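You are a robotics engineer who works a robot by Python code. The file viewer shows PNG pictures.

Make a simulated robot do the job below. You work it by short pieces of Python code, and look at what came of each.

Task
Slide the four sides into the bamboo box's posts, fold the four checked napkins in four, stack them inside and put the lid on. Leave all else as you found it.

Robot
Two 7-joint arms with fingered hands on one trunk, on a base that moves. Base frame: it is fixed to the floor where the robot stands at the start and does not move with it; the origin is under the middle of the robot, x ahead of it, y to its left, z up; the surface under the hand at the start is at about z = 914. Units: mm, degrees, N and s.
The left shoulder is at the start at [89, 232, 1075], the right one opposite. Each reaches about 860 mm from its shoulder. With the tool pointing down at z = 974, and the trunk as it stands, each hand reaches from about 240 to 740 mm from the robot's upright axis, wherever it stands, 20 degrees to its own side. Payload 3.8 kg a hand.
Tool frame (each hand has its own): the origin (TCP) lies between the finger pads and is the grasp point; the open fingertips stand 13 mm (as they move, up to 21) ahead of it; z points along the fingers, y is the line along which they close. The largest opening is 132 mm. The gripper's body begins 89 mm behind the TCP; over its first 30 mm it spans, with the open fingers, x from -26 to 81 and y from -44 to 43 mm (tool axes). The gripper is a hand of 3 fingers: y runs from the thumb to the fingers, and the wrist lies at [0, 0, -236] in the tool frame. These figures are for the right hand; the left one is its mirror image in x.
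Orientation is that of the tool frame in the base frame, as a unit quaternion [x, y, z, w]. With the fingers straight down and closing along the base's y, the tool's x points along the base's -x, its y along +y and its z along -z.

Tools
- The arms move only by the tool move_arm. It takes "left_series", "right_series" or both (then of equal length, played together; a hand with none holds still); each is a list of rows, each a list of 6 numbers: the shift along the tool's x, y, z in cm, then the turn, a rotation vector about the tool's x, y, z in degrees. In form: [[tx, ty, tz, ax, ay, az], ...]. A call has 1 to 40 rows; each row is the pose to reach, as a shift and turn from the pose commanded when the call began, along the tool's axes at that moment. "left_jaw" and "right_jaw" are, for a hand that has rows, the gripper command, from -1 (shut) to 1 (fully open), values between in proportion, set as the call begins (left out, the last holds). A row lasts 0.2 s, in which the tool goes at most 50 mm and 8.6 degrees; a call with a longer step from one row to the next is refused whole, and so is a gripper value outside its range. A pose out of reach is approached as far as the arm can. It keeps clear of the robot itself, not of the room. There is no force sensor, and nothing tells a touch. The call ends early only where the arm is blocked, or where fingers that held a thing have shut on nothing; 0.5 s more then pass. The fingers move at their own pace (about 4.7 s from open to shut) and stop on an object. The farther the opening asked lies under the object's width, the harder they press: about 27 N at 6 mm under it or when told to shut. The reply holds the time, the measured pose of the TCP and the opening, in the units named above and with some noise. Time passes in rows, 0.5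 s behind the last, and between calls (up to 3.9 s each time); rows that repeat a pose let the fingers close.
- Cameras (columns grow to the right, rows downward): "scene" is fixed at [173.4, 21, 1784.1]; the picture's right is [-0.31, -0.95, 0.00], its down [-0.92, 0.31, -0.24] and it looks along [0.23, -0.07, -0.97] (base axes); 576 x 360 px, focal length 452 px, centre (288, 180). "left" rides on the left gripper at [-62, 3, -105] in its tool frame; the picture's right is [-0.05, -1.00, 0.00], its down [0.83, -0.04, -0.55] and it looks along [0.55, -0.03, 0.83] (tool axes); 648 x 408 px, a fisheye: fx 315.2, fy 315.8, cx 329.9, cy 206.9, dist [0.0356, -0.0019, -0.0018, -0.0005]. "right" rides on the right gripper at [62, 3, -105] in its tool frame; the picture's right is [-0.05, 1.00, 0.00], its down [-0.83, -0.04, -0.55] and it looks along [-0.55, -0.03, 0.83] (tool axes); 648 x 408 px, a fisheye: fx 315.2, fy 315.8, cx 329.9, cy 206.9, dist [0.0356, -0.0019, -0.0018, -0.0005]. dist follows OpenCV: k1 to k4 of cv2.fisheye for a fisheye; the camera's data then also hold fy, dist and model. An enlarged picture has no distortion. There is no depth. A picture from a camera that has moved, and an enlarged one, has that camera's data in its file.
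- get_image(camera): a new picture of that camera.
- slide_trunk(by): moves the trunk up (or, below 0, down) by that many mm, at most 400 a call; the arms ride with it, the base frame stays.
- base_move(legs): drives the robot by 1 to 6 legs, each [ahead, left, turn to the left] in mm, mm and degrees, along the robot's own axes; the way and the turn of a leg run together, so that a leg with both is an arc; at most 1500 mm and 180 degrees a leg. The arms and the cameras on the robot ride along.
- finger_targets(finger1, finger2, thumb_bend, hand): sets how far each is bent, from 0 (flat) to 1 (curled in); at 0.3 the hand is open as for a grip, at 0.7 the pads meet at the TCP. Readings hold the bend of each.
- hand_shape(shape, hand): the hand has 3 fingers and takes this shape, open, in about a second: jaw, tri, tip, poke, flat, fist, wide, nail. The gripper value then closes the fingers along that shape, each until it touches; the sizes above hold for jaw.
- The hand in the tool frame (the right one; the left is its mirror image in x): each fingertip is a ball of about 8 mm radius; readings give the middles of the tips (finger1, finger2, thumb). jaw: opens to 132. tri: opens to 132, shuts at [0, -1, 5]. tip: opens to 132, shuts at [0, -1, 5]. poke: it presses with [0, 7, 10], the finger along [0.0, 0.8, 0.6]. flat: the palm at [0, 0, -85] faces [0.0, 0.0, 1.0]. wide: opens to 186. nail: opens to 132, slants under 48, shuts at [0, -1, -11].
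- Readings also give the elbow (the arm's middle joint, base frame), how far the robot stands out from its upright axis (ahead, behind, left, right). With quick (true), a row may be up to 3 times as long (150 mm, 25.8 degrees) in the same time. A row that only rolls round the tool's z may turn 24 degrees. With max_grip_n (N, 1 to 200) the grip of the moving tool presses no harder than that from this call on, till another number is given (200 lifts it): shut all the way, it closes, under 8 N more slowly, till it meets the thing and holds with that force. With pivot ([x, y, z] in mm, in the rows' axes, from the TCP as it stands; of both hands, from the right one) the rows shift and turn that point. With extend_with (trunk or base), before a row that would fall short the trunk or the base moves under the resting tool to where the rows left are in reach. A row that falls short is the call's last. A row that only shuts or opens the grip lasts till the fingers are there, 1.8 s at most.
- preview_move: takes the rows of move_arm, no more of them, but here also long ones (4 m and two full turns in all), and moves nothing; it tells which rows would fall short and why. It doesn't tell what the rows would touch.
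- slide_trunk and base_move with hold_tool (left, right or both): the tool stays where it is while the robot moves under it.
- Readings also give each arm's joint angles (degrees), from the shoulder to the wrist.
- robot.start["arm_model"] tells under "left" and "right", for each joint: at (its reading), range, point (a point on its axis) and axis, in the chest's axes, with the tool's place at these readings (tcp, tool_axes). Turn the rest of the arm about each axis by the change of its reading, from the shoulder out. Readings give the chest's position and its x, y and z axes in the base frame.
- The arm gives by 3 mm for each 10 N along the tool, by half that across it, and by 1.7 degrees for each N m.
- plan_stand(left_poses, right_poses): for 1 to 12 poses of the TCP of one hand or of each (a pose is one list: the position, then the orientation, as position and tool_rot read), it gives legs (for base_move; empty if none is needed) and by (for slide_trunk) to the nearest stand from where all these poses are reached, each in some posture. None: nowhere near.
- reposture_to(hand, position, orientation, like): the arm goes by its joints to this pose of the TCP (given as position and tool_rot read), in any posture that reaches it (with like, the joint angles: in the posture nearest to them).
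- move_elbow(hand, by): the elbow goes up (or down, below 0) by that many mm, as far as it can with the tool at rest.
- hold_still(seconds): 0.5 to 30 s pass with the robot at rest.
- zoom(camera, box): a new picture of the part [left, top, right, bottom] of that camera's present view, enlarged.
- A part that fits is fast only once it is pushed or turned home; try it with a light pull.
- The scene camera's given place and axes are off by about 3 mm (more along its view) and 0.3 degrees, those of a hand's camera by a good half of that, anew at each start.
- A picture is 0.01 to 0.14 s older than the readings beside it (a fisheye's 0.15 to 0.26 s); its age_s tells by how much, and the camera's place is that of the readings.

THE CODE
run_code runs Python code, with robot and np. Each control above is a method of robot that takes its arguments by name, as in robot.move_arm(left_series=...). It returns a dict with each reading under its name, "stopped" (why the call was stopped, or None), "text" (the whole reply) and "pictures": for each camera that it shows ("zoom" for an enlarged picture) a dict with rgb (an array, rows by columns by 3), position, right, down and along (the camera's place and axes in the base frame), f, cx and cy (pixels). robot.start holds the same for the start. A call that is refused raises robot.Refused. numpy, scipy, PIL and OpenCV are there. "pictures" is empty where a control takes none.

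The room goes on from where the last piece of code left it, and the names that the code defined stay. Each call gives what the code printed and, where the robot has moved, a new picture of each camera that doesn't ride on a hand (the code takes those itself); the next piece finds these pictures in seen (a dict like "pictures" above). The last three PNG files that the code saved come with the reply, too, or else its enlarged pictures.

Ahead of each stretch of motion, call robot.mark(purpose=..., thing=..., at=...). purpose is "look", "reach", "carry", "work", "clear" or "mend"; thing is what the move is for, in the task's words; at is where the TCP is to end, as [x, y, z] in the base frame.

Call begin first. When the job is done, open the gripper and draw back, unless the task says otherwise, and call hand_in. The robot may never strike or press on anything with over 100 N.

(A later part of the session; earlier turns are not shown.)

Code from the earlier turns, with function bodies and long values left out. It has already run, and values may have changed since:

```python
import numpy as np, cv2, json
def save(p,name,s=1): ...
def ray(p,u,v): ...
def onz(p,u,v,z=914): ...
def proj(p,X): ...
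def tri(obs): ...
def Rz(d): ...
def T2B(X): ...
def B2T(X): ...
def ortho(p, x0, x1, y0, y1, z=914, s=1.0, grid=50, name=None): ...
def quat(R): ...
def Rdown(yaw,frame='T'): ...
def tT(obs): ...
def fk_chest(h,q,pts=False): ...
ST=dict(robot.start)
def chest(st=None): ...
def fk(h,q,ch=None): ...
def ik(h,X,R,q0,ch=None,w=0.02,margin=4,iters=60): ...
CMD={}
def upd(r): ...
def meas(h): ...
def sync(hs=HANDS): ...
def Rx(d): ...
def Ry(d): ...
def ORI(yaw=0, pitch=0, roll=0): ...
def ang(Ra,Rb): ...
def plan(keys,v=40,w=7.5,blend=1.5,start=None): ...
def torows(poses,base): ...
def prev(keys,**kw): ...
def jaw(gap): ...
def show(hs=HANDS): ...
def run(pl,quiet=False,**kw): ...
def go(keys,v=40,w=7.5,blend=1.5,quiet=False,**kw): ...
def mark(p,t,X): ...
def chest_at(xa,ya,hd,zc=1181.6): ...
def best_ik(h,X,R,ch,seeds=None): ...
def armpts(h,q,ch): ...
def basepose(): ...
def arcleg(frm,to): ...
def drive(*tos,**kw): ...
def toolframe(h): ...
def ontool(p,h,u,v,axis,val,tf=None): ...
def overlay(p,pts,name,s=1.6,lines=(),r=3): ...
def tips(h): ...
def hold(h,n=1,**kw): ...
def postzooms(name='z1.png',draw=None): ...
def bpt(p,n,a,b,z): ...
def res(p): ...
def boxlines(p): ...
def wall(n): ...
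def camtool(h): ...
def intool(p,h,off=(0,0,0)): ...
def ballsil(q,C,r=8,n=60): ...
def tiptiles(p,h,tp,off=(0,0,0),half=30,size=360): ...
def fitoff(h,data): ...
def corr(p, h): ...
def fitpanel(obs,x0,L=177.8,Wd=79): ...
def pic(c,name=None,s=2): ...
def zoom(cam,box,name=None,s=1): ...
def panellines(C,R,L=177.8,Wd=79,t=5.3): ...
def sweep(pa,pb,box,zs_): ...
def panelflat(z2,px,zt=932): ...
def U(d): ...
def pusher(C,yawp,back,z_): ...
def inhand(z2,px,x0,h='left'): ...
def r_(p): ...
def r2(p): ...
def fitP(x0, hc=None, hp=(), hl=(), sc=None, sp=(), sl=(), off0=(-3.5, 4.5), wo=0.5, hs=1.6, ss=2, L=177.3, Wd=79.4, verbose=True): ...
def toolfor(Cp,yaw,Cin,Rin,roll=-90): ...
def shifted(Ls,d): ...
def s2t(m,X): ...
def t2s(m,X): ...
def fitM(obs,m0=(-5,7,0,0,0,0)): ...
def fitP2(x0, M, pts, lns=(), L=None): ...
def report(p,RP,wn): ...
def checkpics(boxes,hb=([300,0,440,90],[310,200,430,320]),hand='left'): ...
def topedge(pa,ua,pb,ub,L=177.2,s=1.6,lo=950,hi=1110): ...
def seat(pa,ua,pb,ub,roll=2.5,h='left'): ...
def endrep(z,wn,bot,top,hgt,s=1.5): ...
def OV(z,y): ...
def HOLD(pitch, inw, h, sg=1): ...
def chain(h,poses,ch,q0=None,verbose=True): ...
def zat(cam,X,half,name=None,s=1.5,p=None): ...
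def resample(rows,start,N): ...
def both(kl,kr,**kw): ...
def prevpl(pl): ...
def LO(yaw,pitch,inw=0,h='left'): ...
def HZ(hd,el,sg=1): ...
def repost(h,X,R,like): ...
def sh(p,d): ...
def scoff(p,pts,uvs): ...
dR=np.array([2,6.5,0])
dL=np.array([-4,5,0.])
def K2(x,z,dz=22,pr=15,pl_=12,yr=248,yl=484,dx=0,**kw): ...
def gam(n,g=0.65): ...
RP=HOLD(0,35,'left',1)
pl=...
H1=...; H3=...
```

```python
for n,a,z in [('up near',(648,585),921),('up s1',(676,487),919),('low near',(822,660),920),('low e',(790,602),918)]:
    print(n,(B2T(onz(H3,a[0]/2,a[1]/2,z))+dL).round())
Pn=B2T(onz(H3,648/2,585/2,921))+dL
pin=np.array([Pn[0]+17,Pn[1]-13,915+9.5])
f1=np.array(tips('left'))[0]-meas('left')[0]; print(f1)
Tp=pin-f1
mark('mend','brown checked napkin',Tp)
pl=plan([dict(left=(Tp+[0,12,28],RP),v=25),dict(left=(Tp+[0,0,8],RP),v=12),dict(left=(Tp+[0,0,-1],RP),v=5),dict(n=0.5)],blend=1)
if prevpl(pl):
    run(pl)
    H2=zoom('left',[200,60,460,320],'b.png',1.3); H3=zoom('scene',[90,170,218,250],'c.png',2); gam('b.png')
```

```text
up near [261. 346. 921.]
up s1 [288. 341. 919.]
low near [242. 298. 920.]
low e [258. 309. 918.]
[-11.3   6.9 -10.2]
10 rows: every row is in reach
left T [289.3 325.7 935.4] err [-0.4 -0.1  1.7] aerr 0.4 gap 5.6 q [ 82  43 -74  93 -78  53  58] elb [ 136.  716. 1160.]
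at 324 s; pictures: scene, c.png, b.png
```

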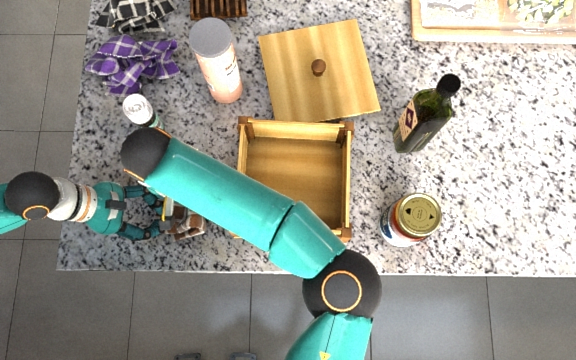

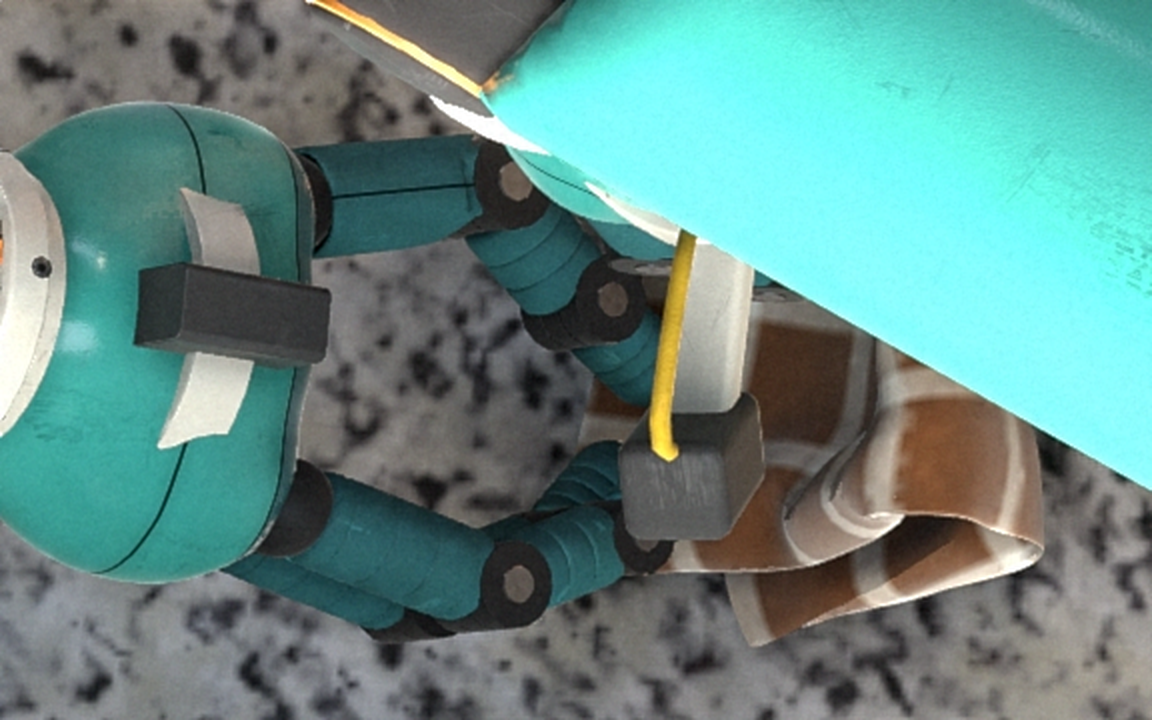

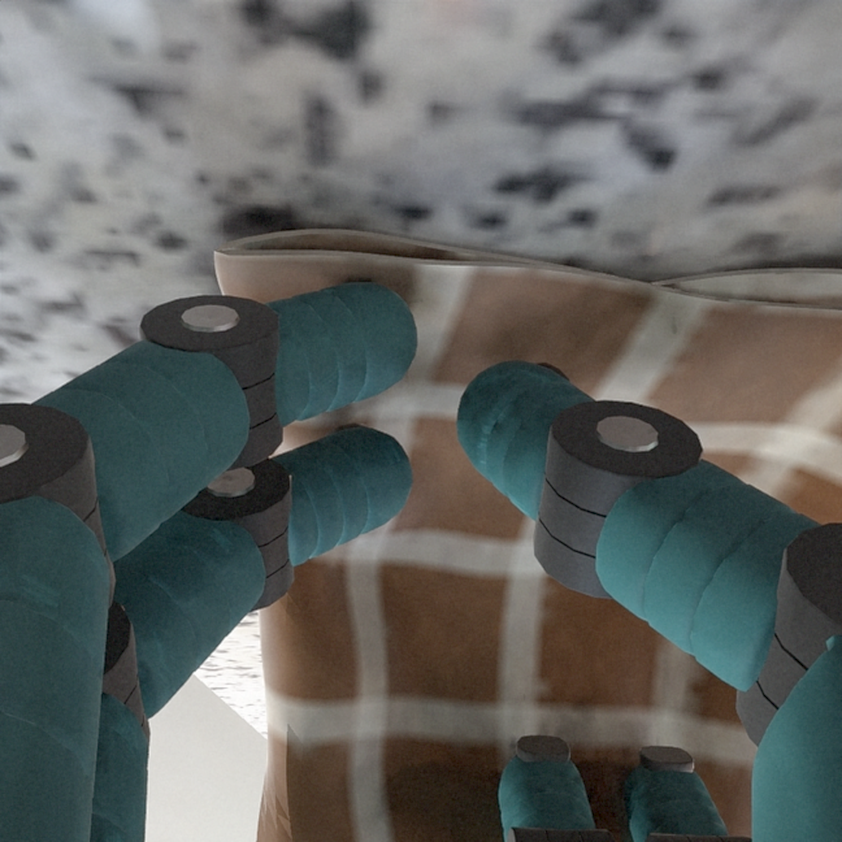

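```python
XL=CMD['left'][0].copy()
mark('mend','brown checked napkin',[328,355,1012])
pl=plan([dict(right=((326,277,1012),None),left=(XL,None),v=12),dict(right=((326,357,1012),None),left=(XL+[0,80,0],None),v=14),dict(n=0.3)],blend=1)
if prevpl(pl):
    run(pl)
    H1=zoom('right',[0,0,648,408],'a.png',1.5); H3=zoom('scene',[50,150,210,250],'c.png',2); gam('a.png',0.8)
```

```text
10 rows: every row is in reach
left T [289.9 404.8 935.9] err [ 0.2 -1.   2.2] aerr 0.5 gap 5.0 q [ 79  54 -72  97 -73  54  49] elb [ 105.  774. 1166.]
right T [ 326.2  357.1 1012.2] err [0.2 0.1 0.2] aerr 0.2 gap 0.0 q [103  31 -78  73  99 -89 -25] elb [ 174.  100. 1248.]
at 326 s; pictures: scene, c.png, a.png
```

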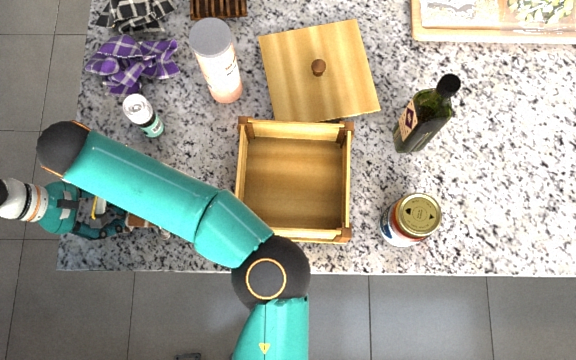

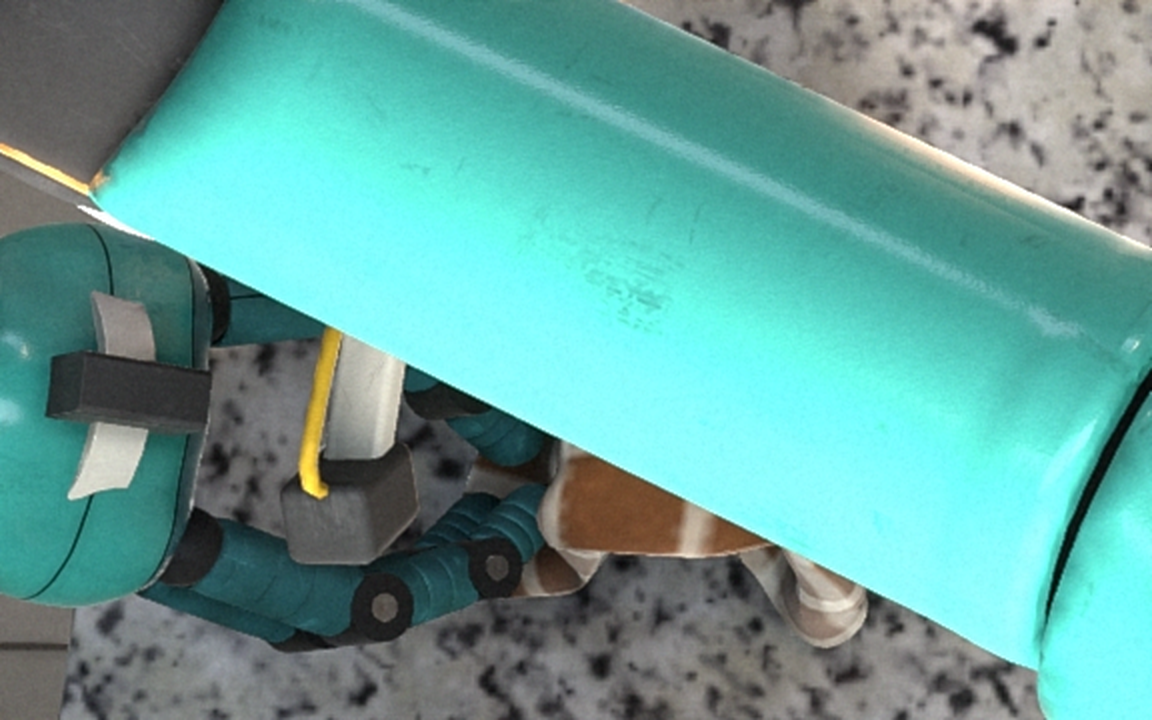

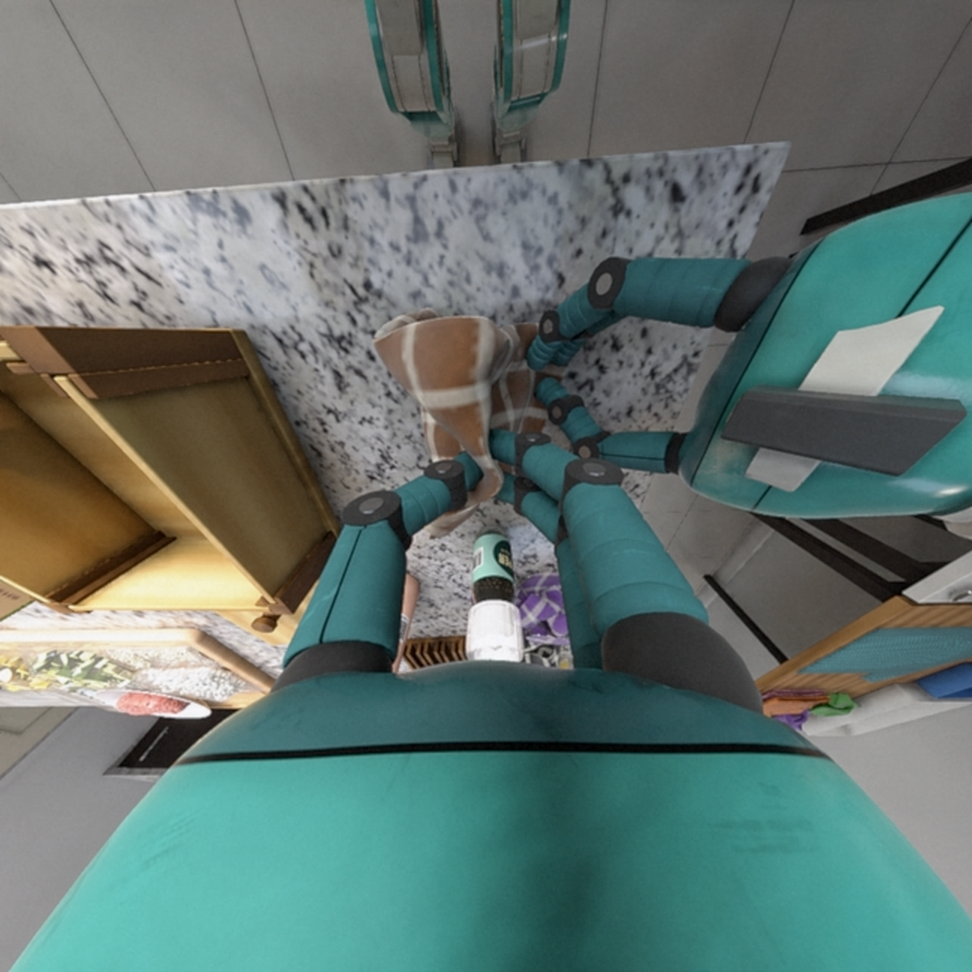

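```python
pl=plan([dict(right=((327,382,995),None),left=(XL+[0,122,0],None),v=12),dict(right=((328,400,948),None),left=(XL+[-3,168,0],None),v=12),dict(n=0.3)],blend=1)
run(pl)
H1=zoom('right',[0,0,648,408],'a.png',1.5); H3=zoom('scene',[40,150,200,250],'c.png',2); gam('a.png',0.8)
```

```text
left T [287.2 492.7 935.7] err [ 0.5 -1.1  2. ] aerr 0.5 gap 5.6 q [ 73  65 -68  98 -66  58  37] elb [  62.  823. 1170.]
right T [328.1 399.6 948. ] err [ 0.1 -0.4  0. ] aerr 0.2 gap 0.0 q [100  22 -81  66  96 -84 -25] elb [ 176.  144. 1212.]
at 329 s; pictures: scene, c.png, a.png
```

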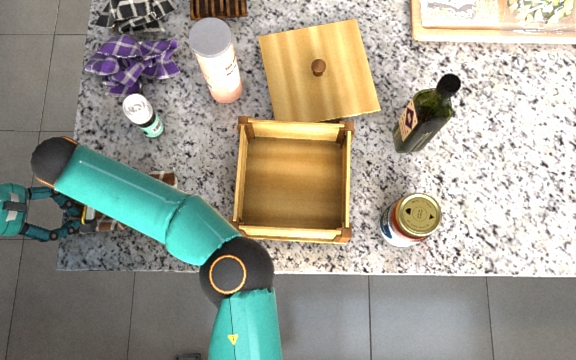

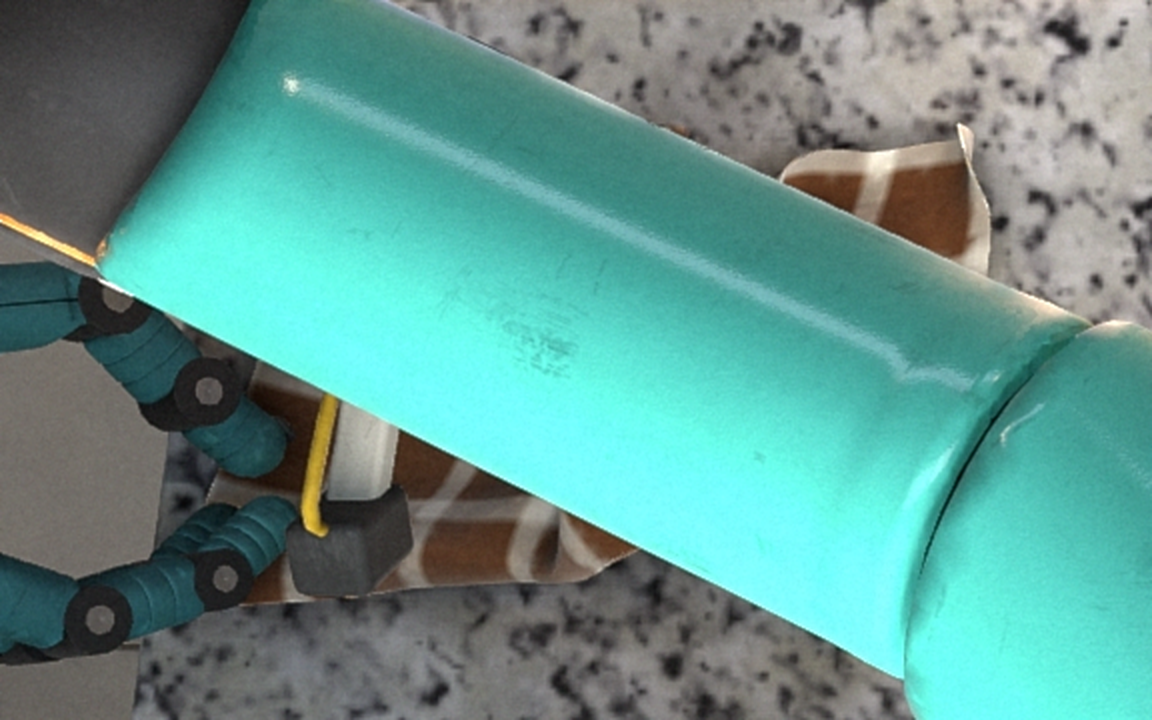

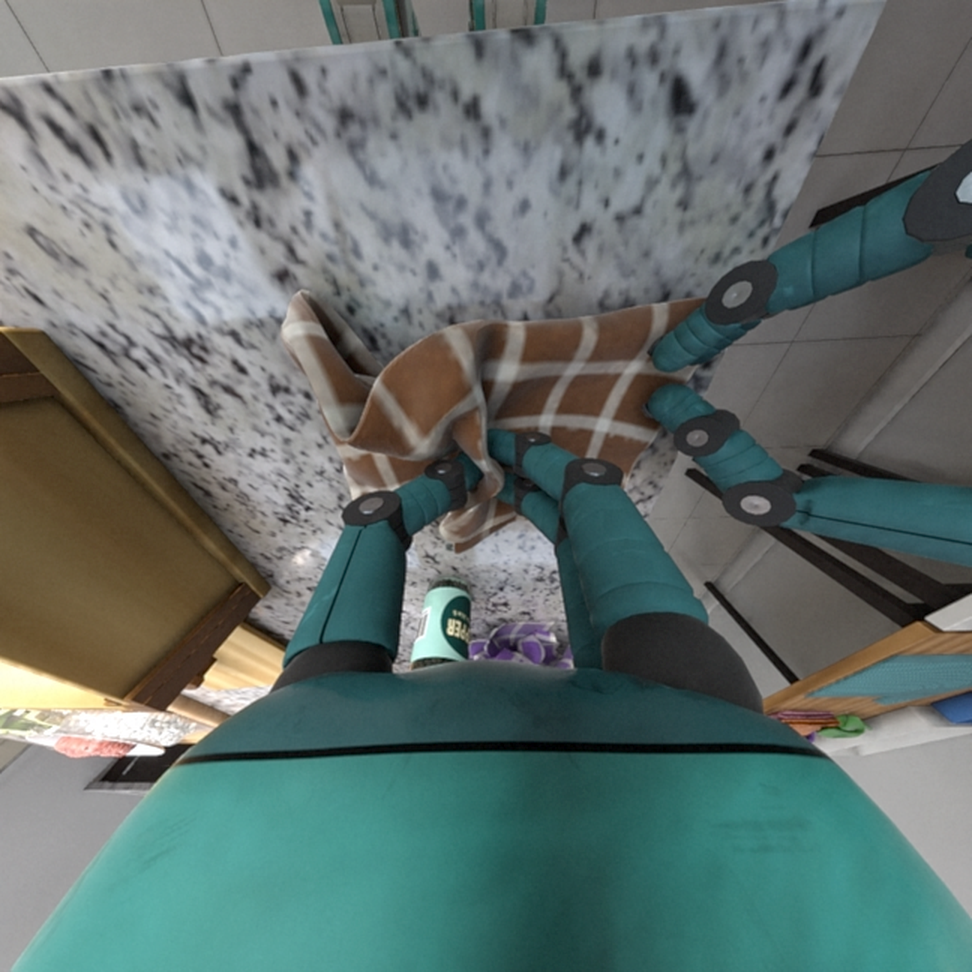

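```python
mark('reach','brown checked napkin',[328,455,932])
pl=both([dict(left=(None,None),n=3),dict(left=((292,515,975),RP),v=15),dict(left=((330,620,1040),HOLD(5,42,'left',1)),v=35),dict(n=3)],
        [dict(right=((328,396,938),None),n=3),dict(right=((328,385,936),None),n=4),dict(right=((328,392,985),None),v=18),dict(right=((328,440,1000),None),v=18),dict(n=0.5)],blend=1)
if prevpl(pl):
    run(pl,right_jaw=jaw(50))
    H1=zoom('right',[0,0,648,408],'a.png',1.5); gam('a.png',0.8); H2=zoom('left',[170,60,450,340],'b.png',1.3); gam('b.png')
    ortho(H1,220,440,250,560,z=921,s=3,name='c.png');
```

```text
15 rows: every row is in reach
left T [ 328.9  620.2 1039.9] err [-1.1  0.2 -0.1] aerr 0.1 gap 4.8 q [ 72  75 -58  81 -50  75  14] elb [  25.  855. 1201.]
right T [ 328.2  440.1 1000. ] err [0.2 0.1 0. ] aerr 0.3 gap 50.0 q [106  15 -78  56  99 -89 -27] elb [ 167.  188. 1237.]
at 332 s; pictures: scene, a.png, b.png, c.png
```

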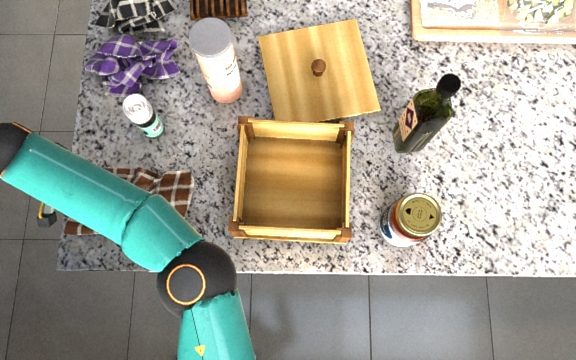

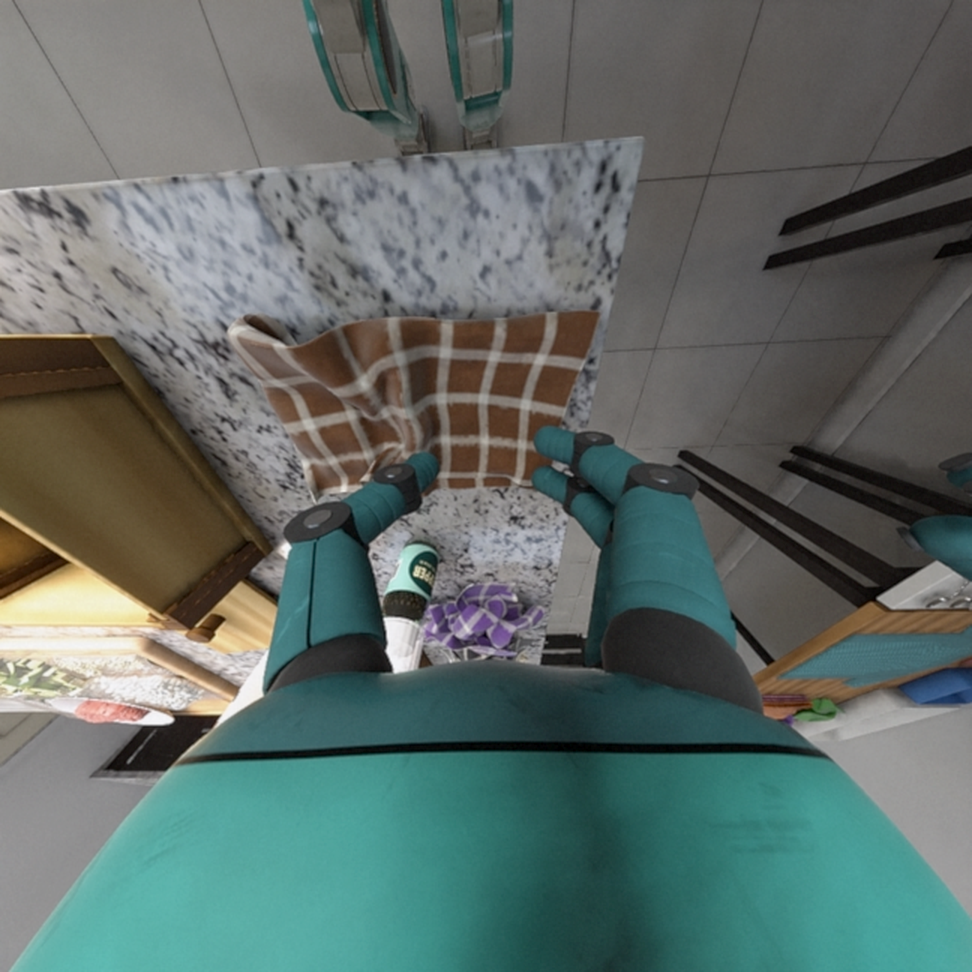

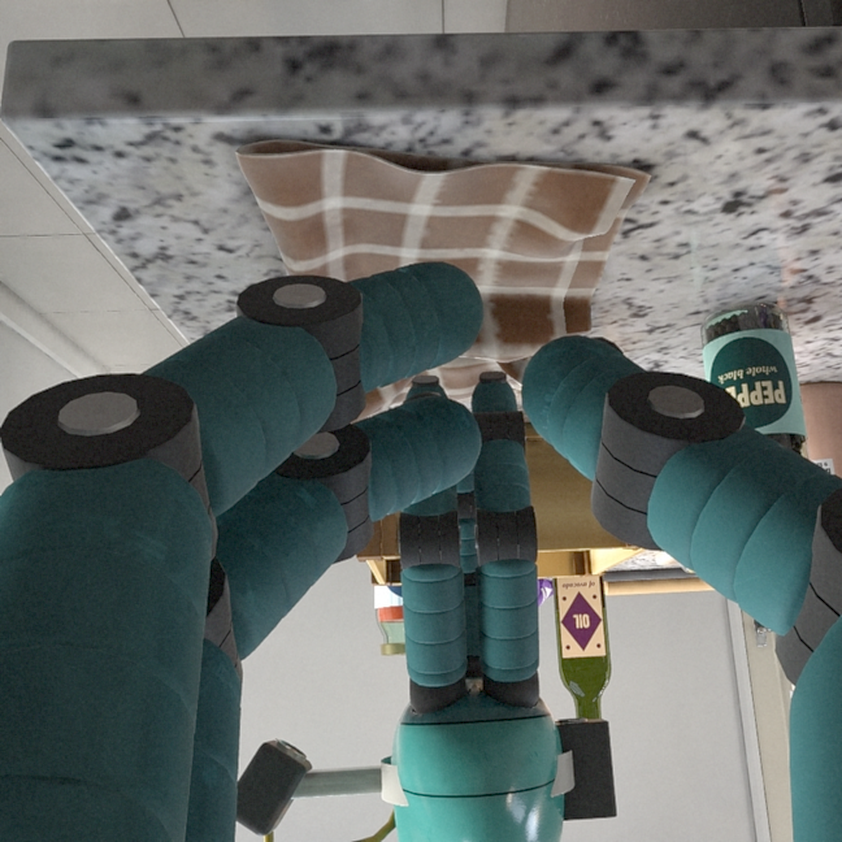

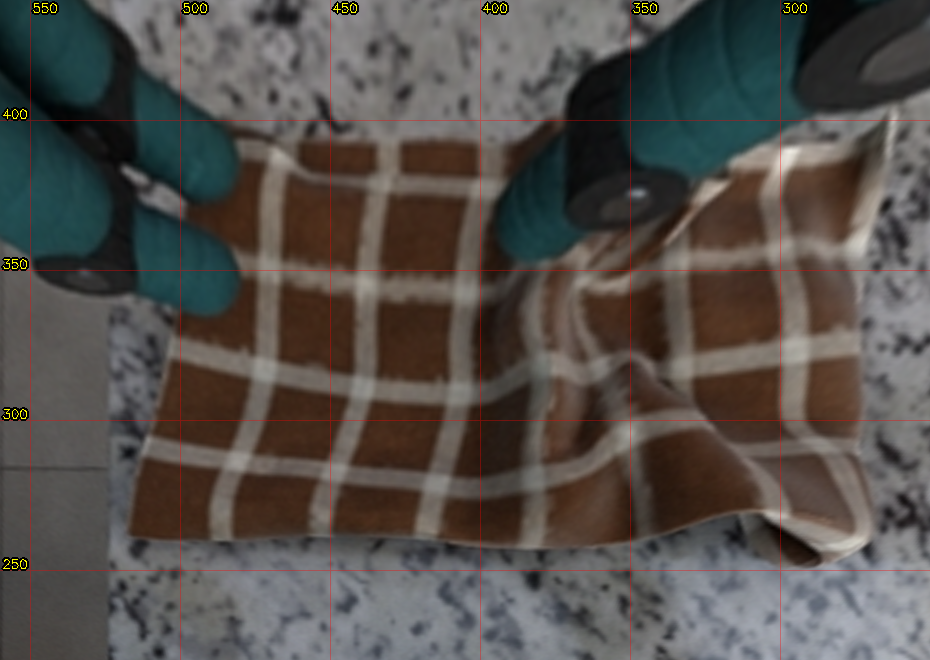

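```python
Rm=ORI(-4,0); M=np.array([328,457,931.0])
mark('reach','brown checked napkin',M)
go([dict(right=(M+[0,0,28],Rm),v=22),dict(right=(M+[0,0,8],Rm),v=12),dict(right=(M,Rm),v=5),dict(n=0.5)],blend=1)
H1=zoom('right',[80,0,568,408],'a.png',1.3)
if ST['right_position'][2]-M[2]>0.8:
    hold('right',1,right_jaw=-1,max_grip_n=7)
    print(ST['right_fingertips'],ST['right_bend'],ST['t'])
    H1=zoom('right',[80,0,568,408],'b.png',1.3); H2=zoom('left',[170,60,450,340],'c.png',1.3); gam('c.png')
```

```text
right T [328.1 457.5 933.2] err [0.1 0.5 2.2] aerr 0.3 gap 49.8 q [101  10 -82  51  97 -83 -24] elb [ 165.  208. 1201.]
right T [328.1 457.8 933.9] err [0.1 0.8 2.9] aerr 0.4 gap 0.0 q [101  10 -82  51  97 -83 -24] elb [ 165.  208. 1202.]
[[12.4, 9.0, 5.8], [-11.5, 6.7, 6.0], [-0.2, -7.9, 4.4]] [0.69, 0.7, 0.7] 336.5
at 337 s; pictures: scene, a.png, b.png, c.png
```

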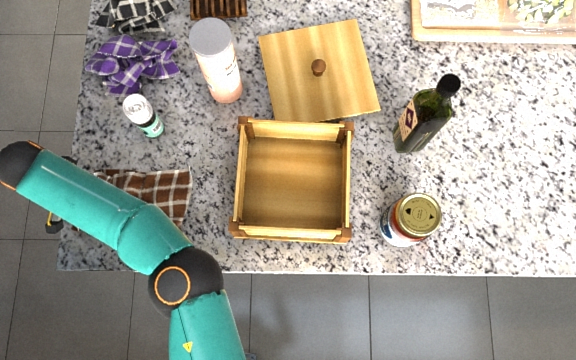

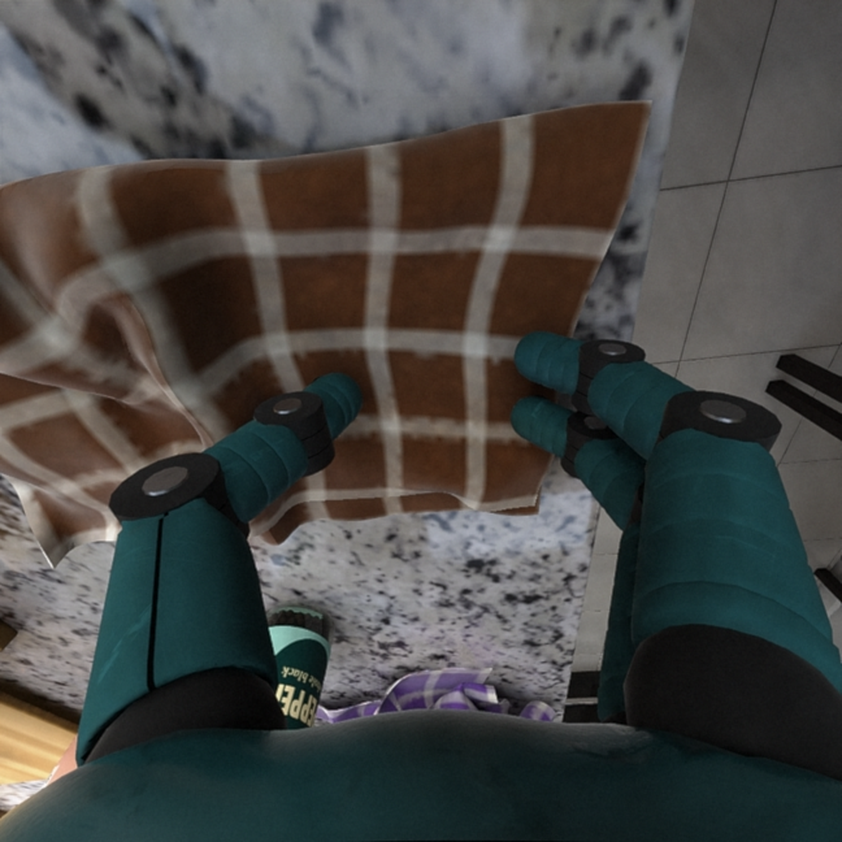

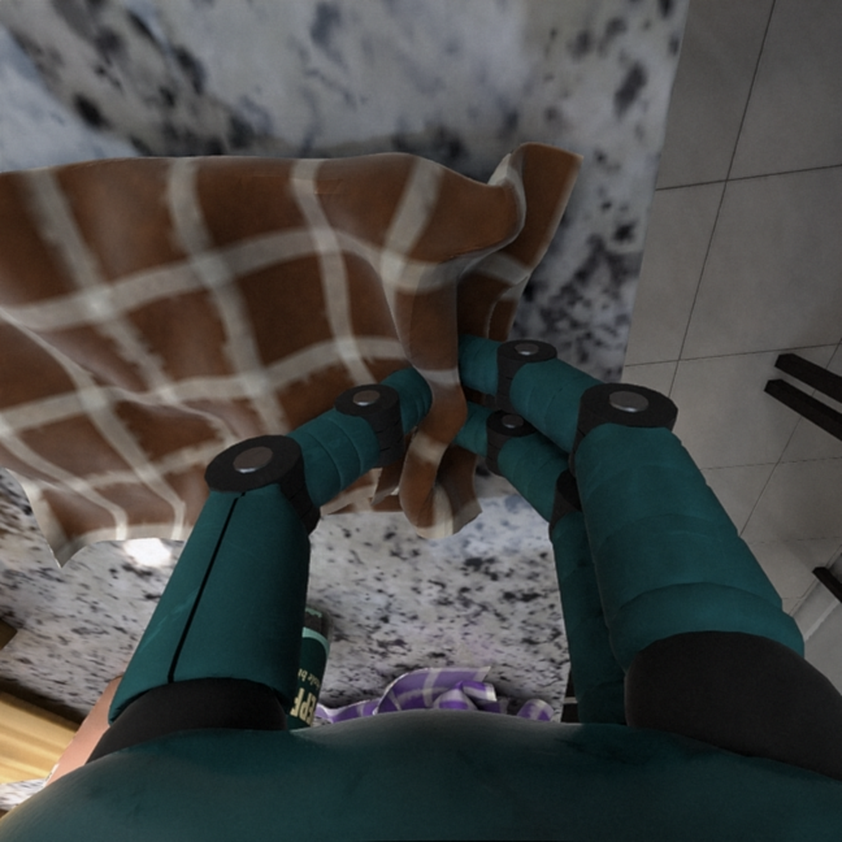

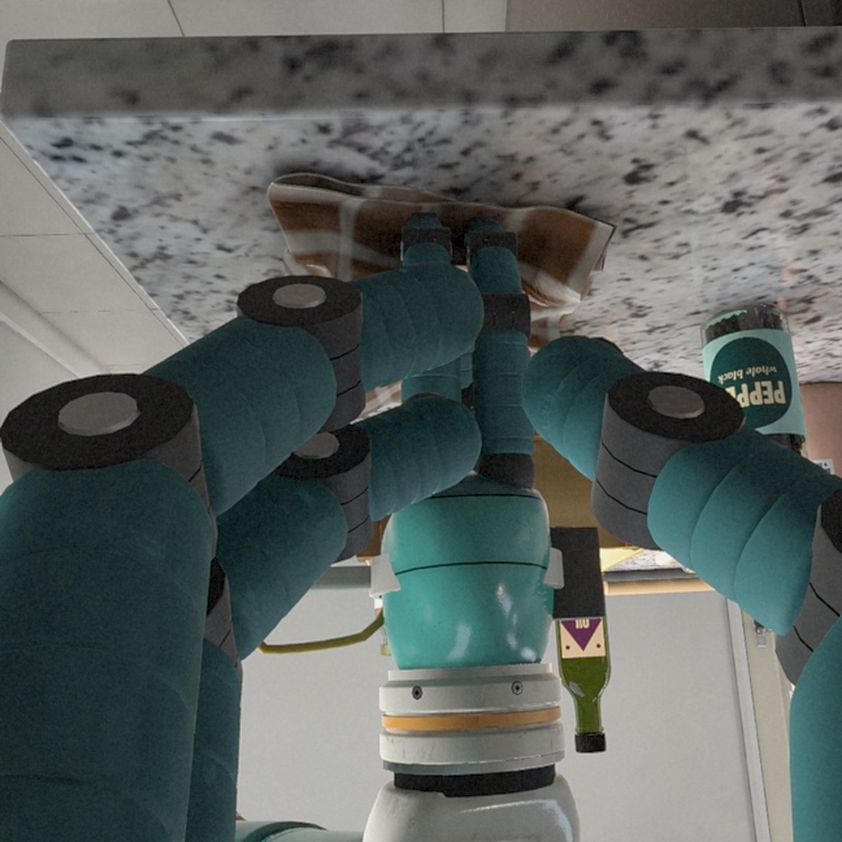

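```python
mark('carry','brown checked napkin',[360,230,1150])
pl=plan([dict(right=(M+[0,-3,14],Rm),v=7),dict(right=((338,385,1075),ORI(-3,3)),v=24),dict(right=((358,270,1150),ORI(-2.7,6)),v=24),dict(n=0.3)],blend=2)
if prevpl(pl): run(pl,max_grip_n=15)
```

```text
17 rows: every row is in reach
right T [ 357.5  270.2 1150.2] err [-0.5  0.2  0.2] aerr 0.4 gap 0.0 q [112  44 -74  73 102 -98 -32] elb [ 149.   46. 1317.]
at 340 s; pictures: scene
```

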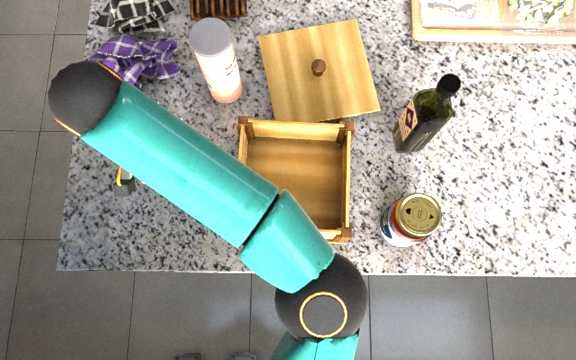

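```python
H1=zoom('right',[130,0,490,360],'a.png',1.3); gam('a.png',0.8); H2=zoom('left',[220,120,430,360],'b.png',1.5); gam('b.png'); H3=zoom('scene',[110,140,238,220],'c.png',2)
```

```text
at 343 s; pictures: a.png, b.png, c.png
```

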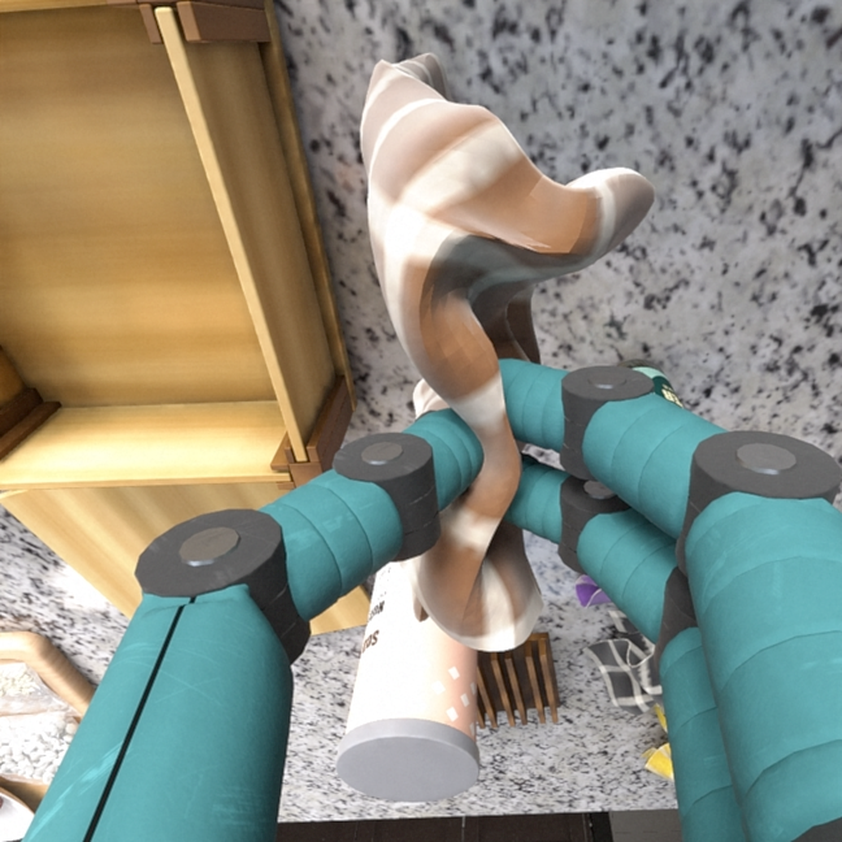

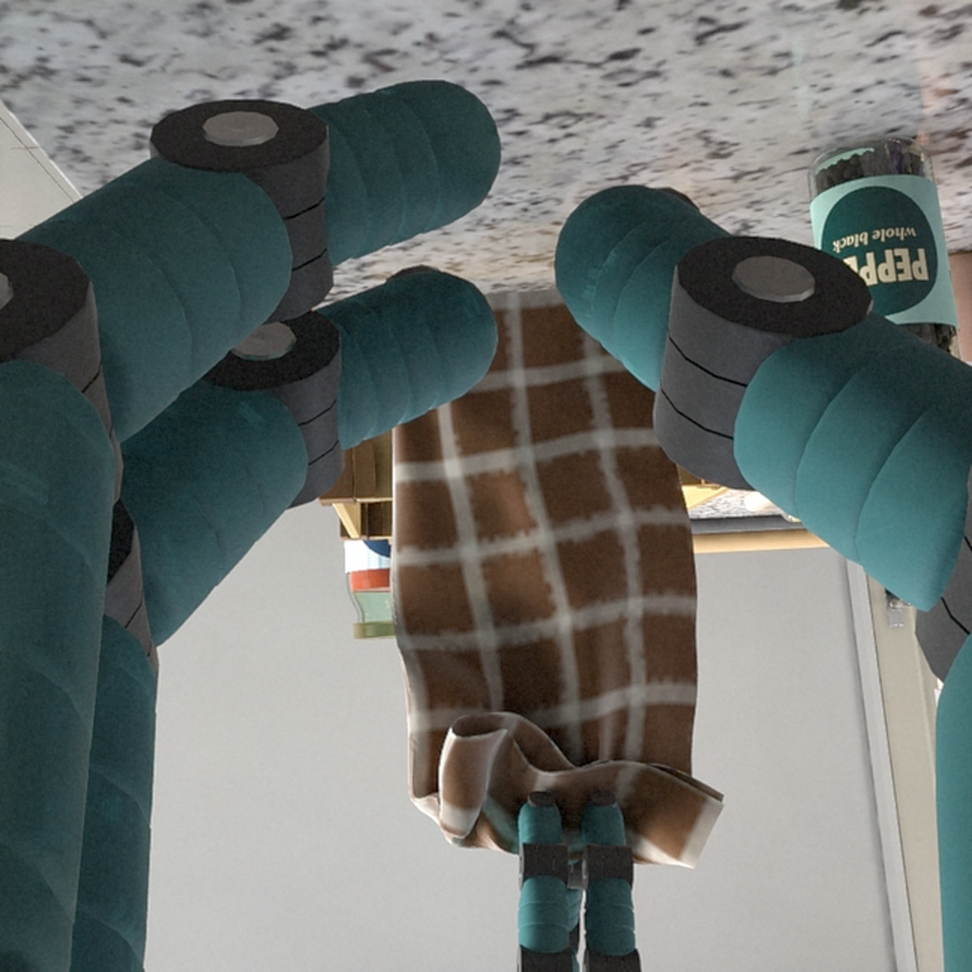

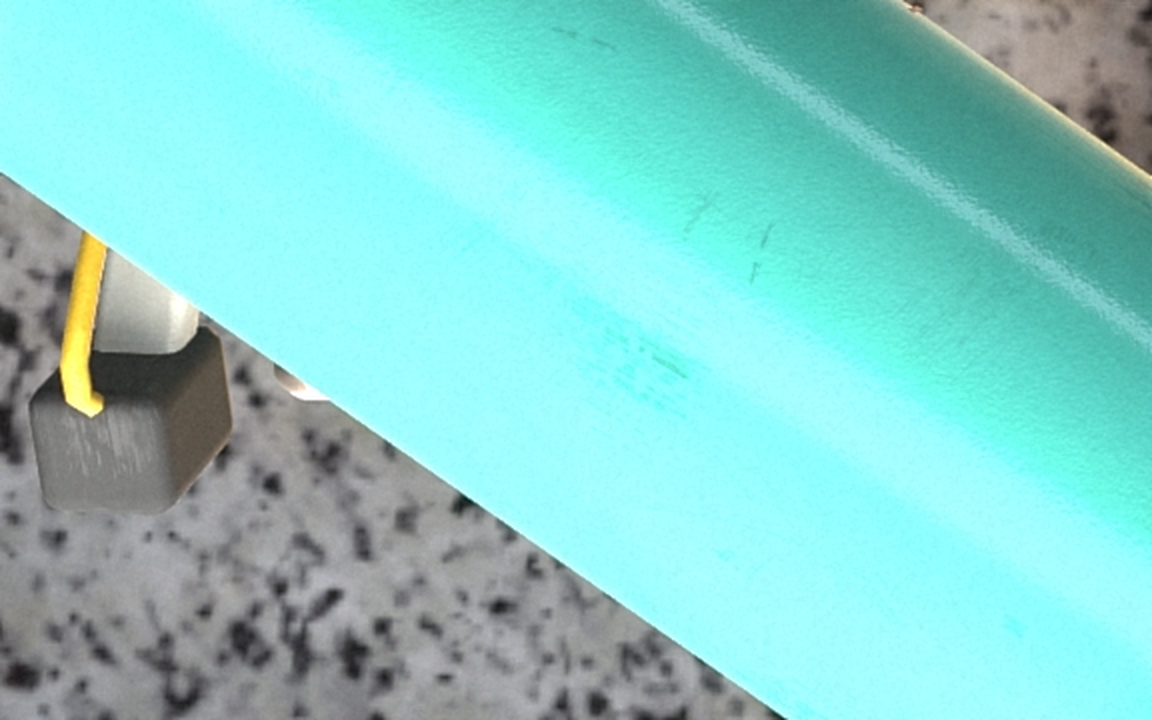

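```python
Rb=ORI(-2.7,0)
mark('carry','brown checked napkin',[362,12,1008])
pl=plan([dict(right=((366,190,1130),ORI(-2.7,3)),v=20),dict(right=((366,110,1070),Rb),v=20),dict(right=((364,50,1030),Rb),v=16),dict(right=((362,12,1010),Rb),v=12),dict(n=0.5)],blend=2)
if prevpl(pl):
    run(pl)
    H1=zoom('right',[0,0,648,408],'a.png',1.5); gam('a.png',0.7); H3=zoom('scene',[220,125,380,225],'c.png',2); gam('c.png',0.8)
```

```text
20 rows: every row is in reach
right T [ 362.1   12.6 1009.5] err [ 0.1  0.6 -0.5] aerr 0.3 gap 0.0 q [ 90  70 -76  78  99 -89 -58] elb [  87. -106. 1245.]
at 347 s; pictures: scene, a.png, c.png
```

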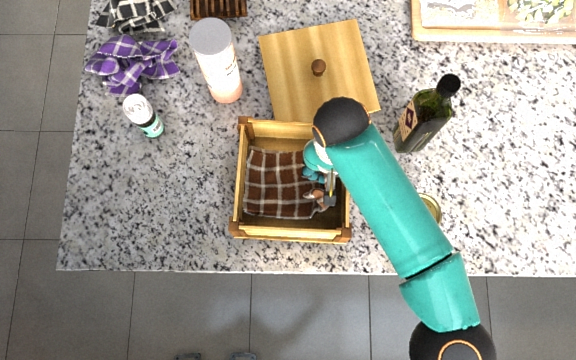

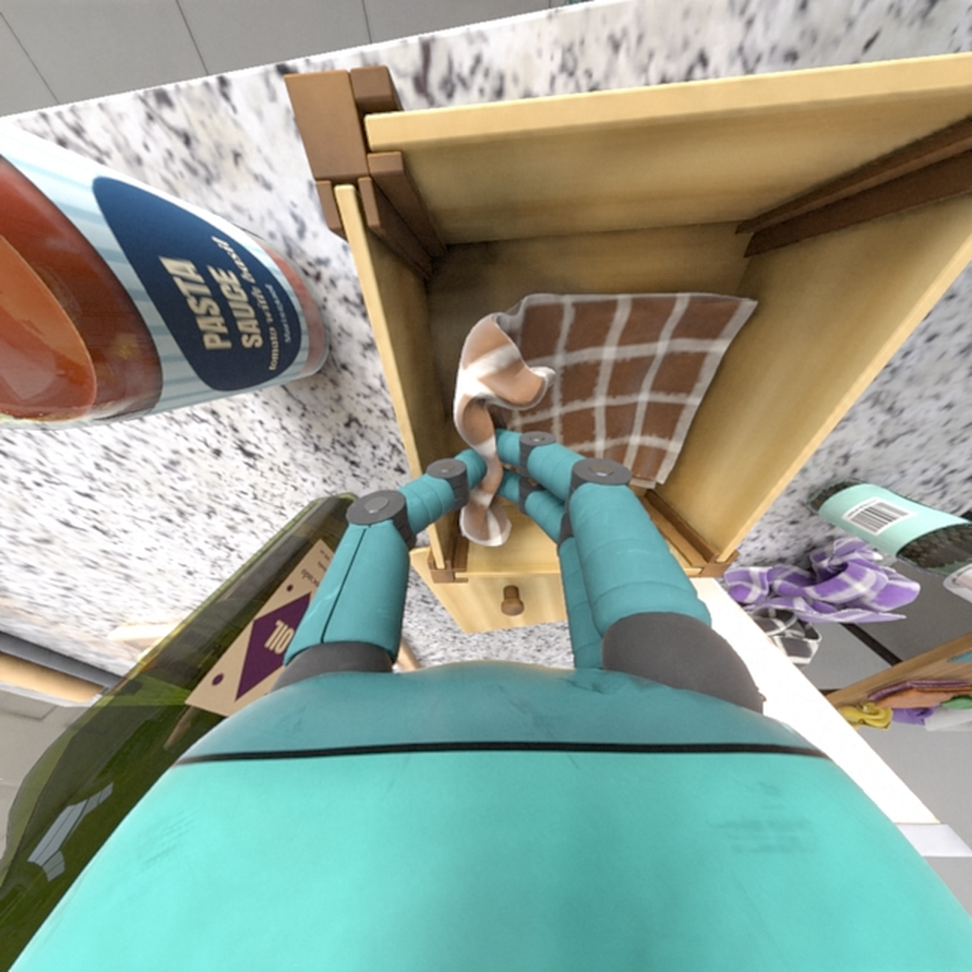

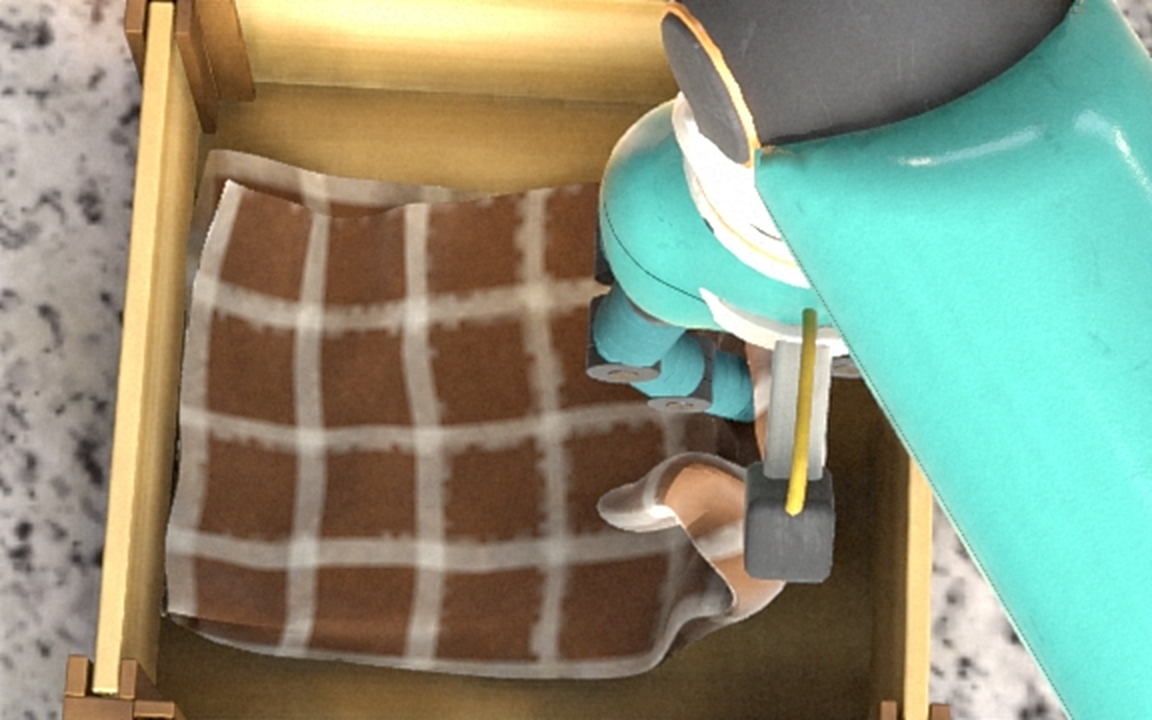

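```python
mark('work','brown checked napkin',[360,78,950])
pl=plan([dict(right=((361,3,1030),Rb),v=10),dict(right=((361,14,1006),Rb),v=10),dict(n=0.3)],blend=1)
run(pl)
H3=zoom('scene',[220,125,380,225],'c.png',2); gam('c.png',0.8)
H1=zoom('right',[0,0,648,408],'a.png',1.5); gam('a.png',0.7)
```

```text
right T [ 361.    14.1 1006.2] err [0.  0.1 0.2] aerr 0.3 gap 0.0 q [ 90  70 -77  78  99 -88 -58] elb [  86. -105. 1246.]
at 349 s; pictures: scene, c.png, a.png
```

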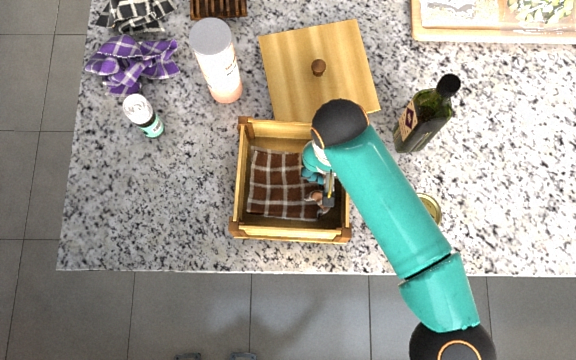

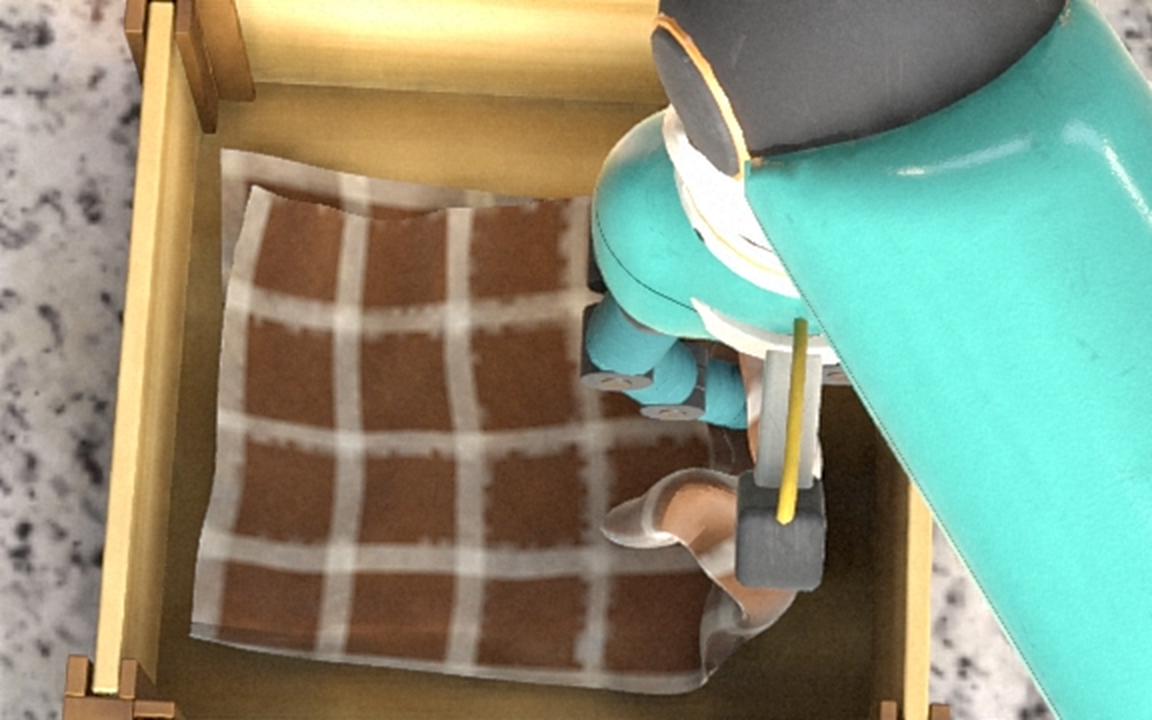

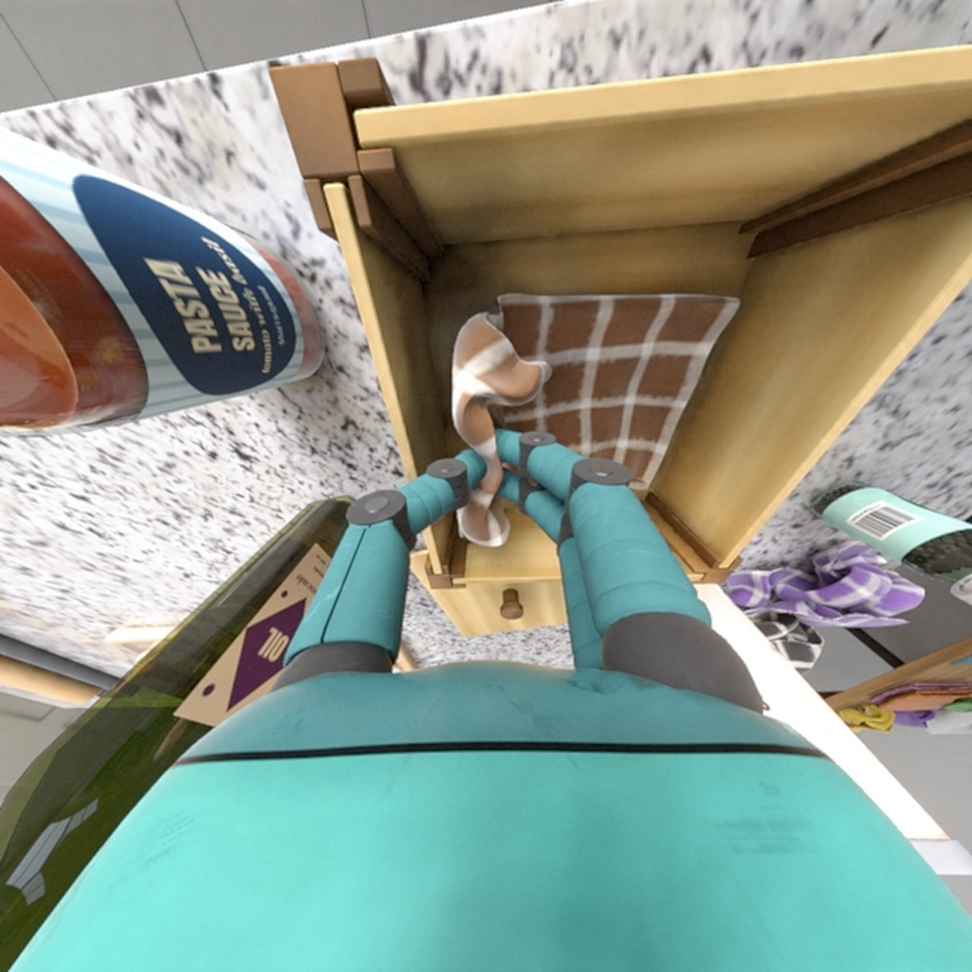

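```python
show()
```

```text
left T [ 329.5  620.2 1040.2] err [-0.5  0.2  0.2] aerr 0.1 gap 4.8 q [ 72  75 -58  80 -50  75  14] elb [  26.  854. 1202.]
right T [ 361.    14.1 1006.2] err [0.  0.1 0.2] aerr 0.3 gap 0.0 q [ 90  70 -77  78  99 -88 -58] elb [  86. -105. 1246.]
at 349 s; pictures: none, as the robot has not moved
```

```python
ps=pic('scene','s.png',2)
z=zat('scene',(360,70,940),70,'z.png',1.6); gam('z.png',0.7)
pr=pic('right','r.png',1.6); gam('r.png',0.7)
print(tips('right'))
```

```text
[array([ 349.2,   20.1, 1001.3]), array([ 372.8,   20.2, 1000.2]), array([ 359.8,    7. , 1002. ])]
at 349 s; pictures: s.png, z.png, r.png
```

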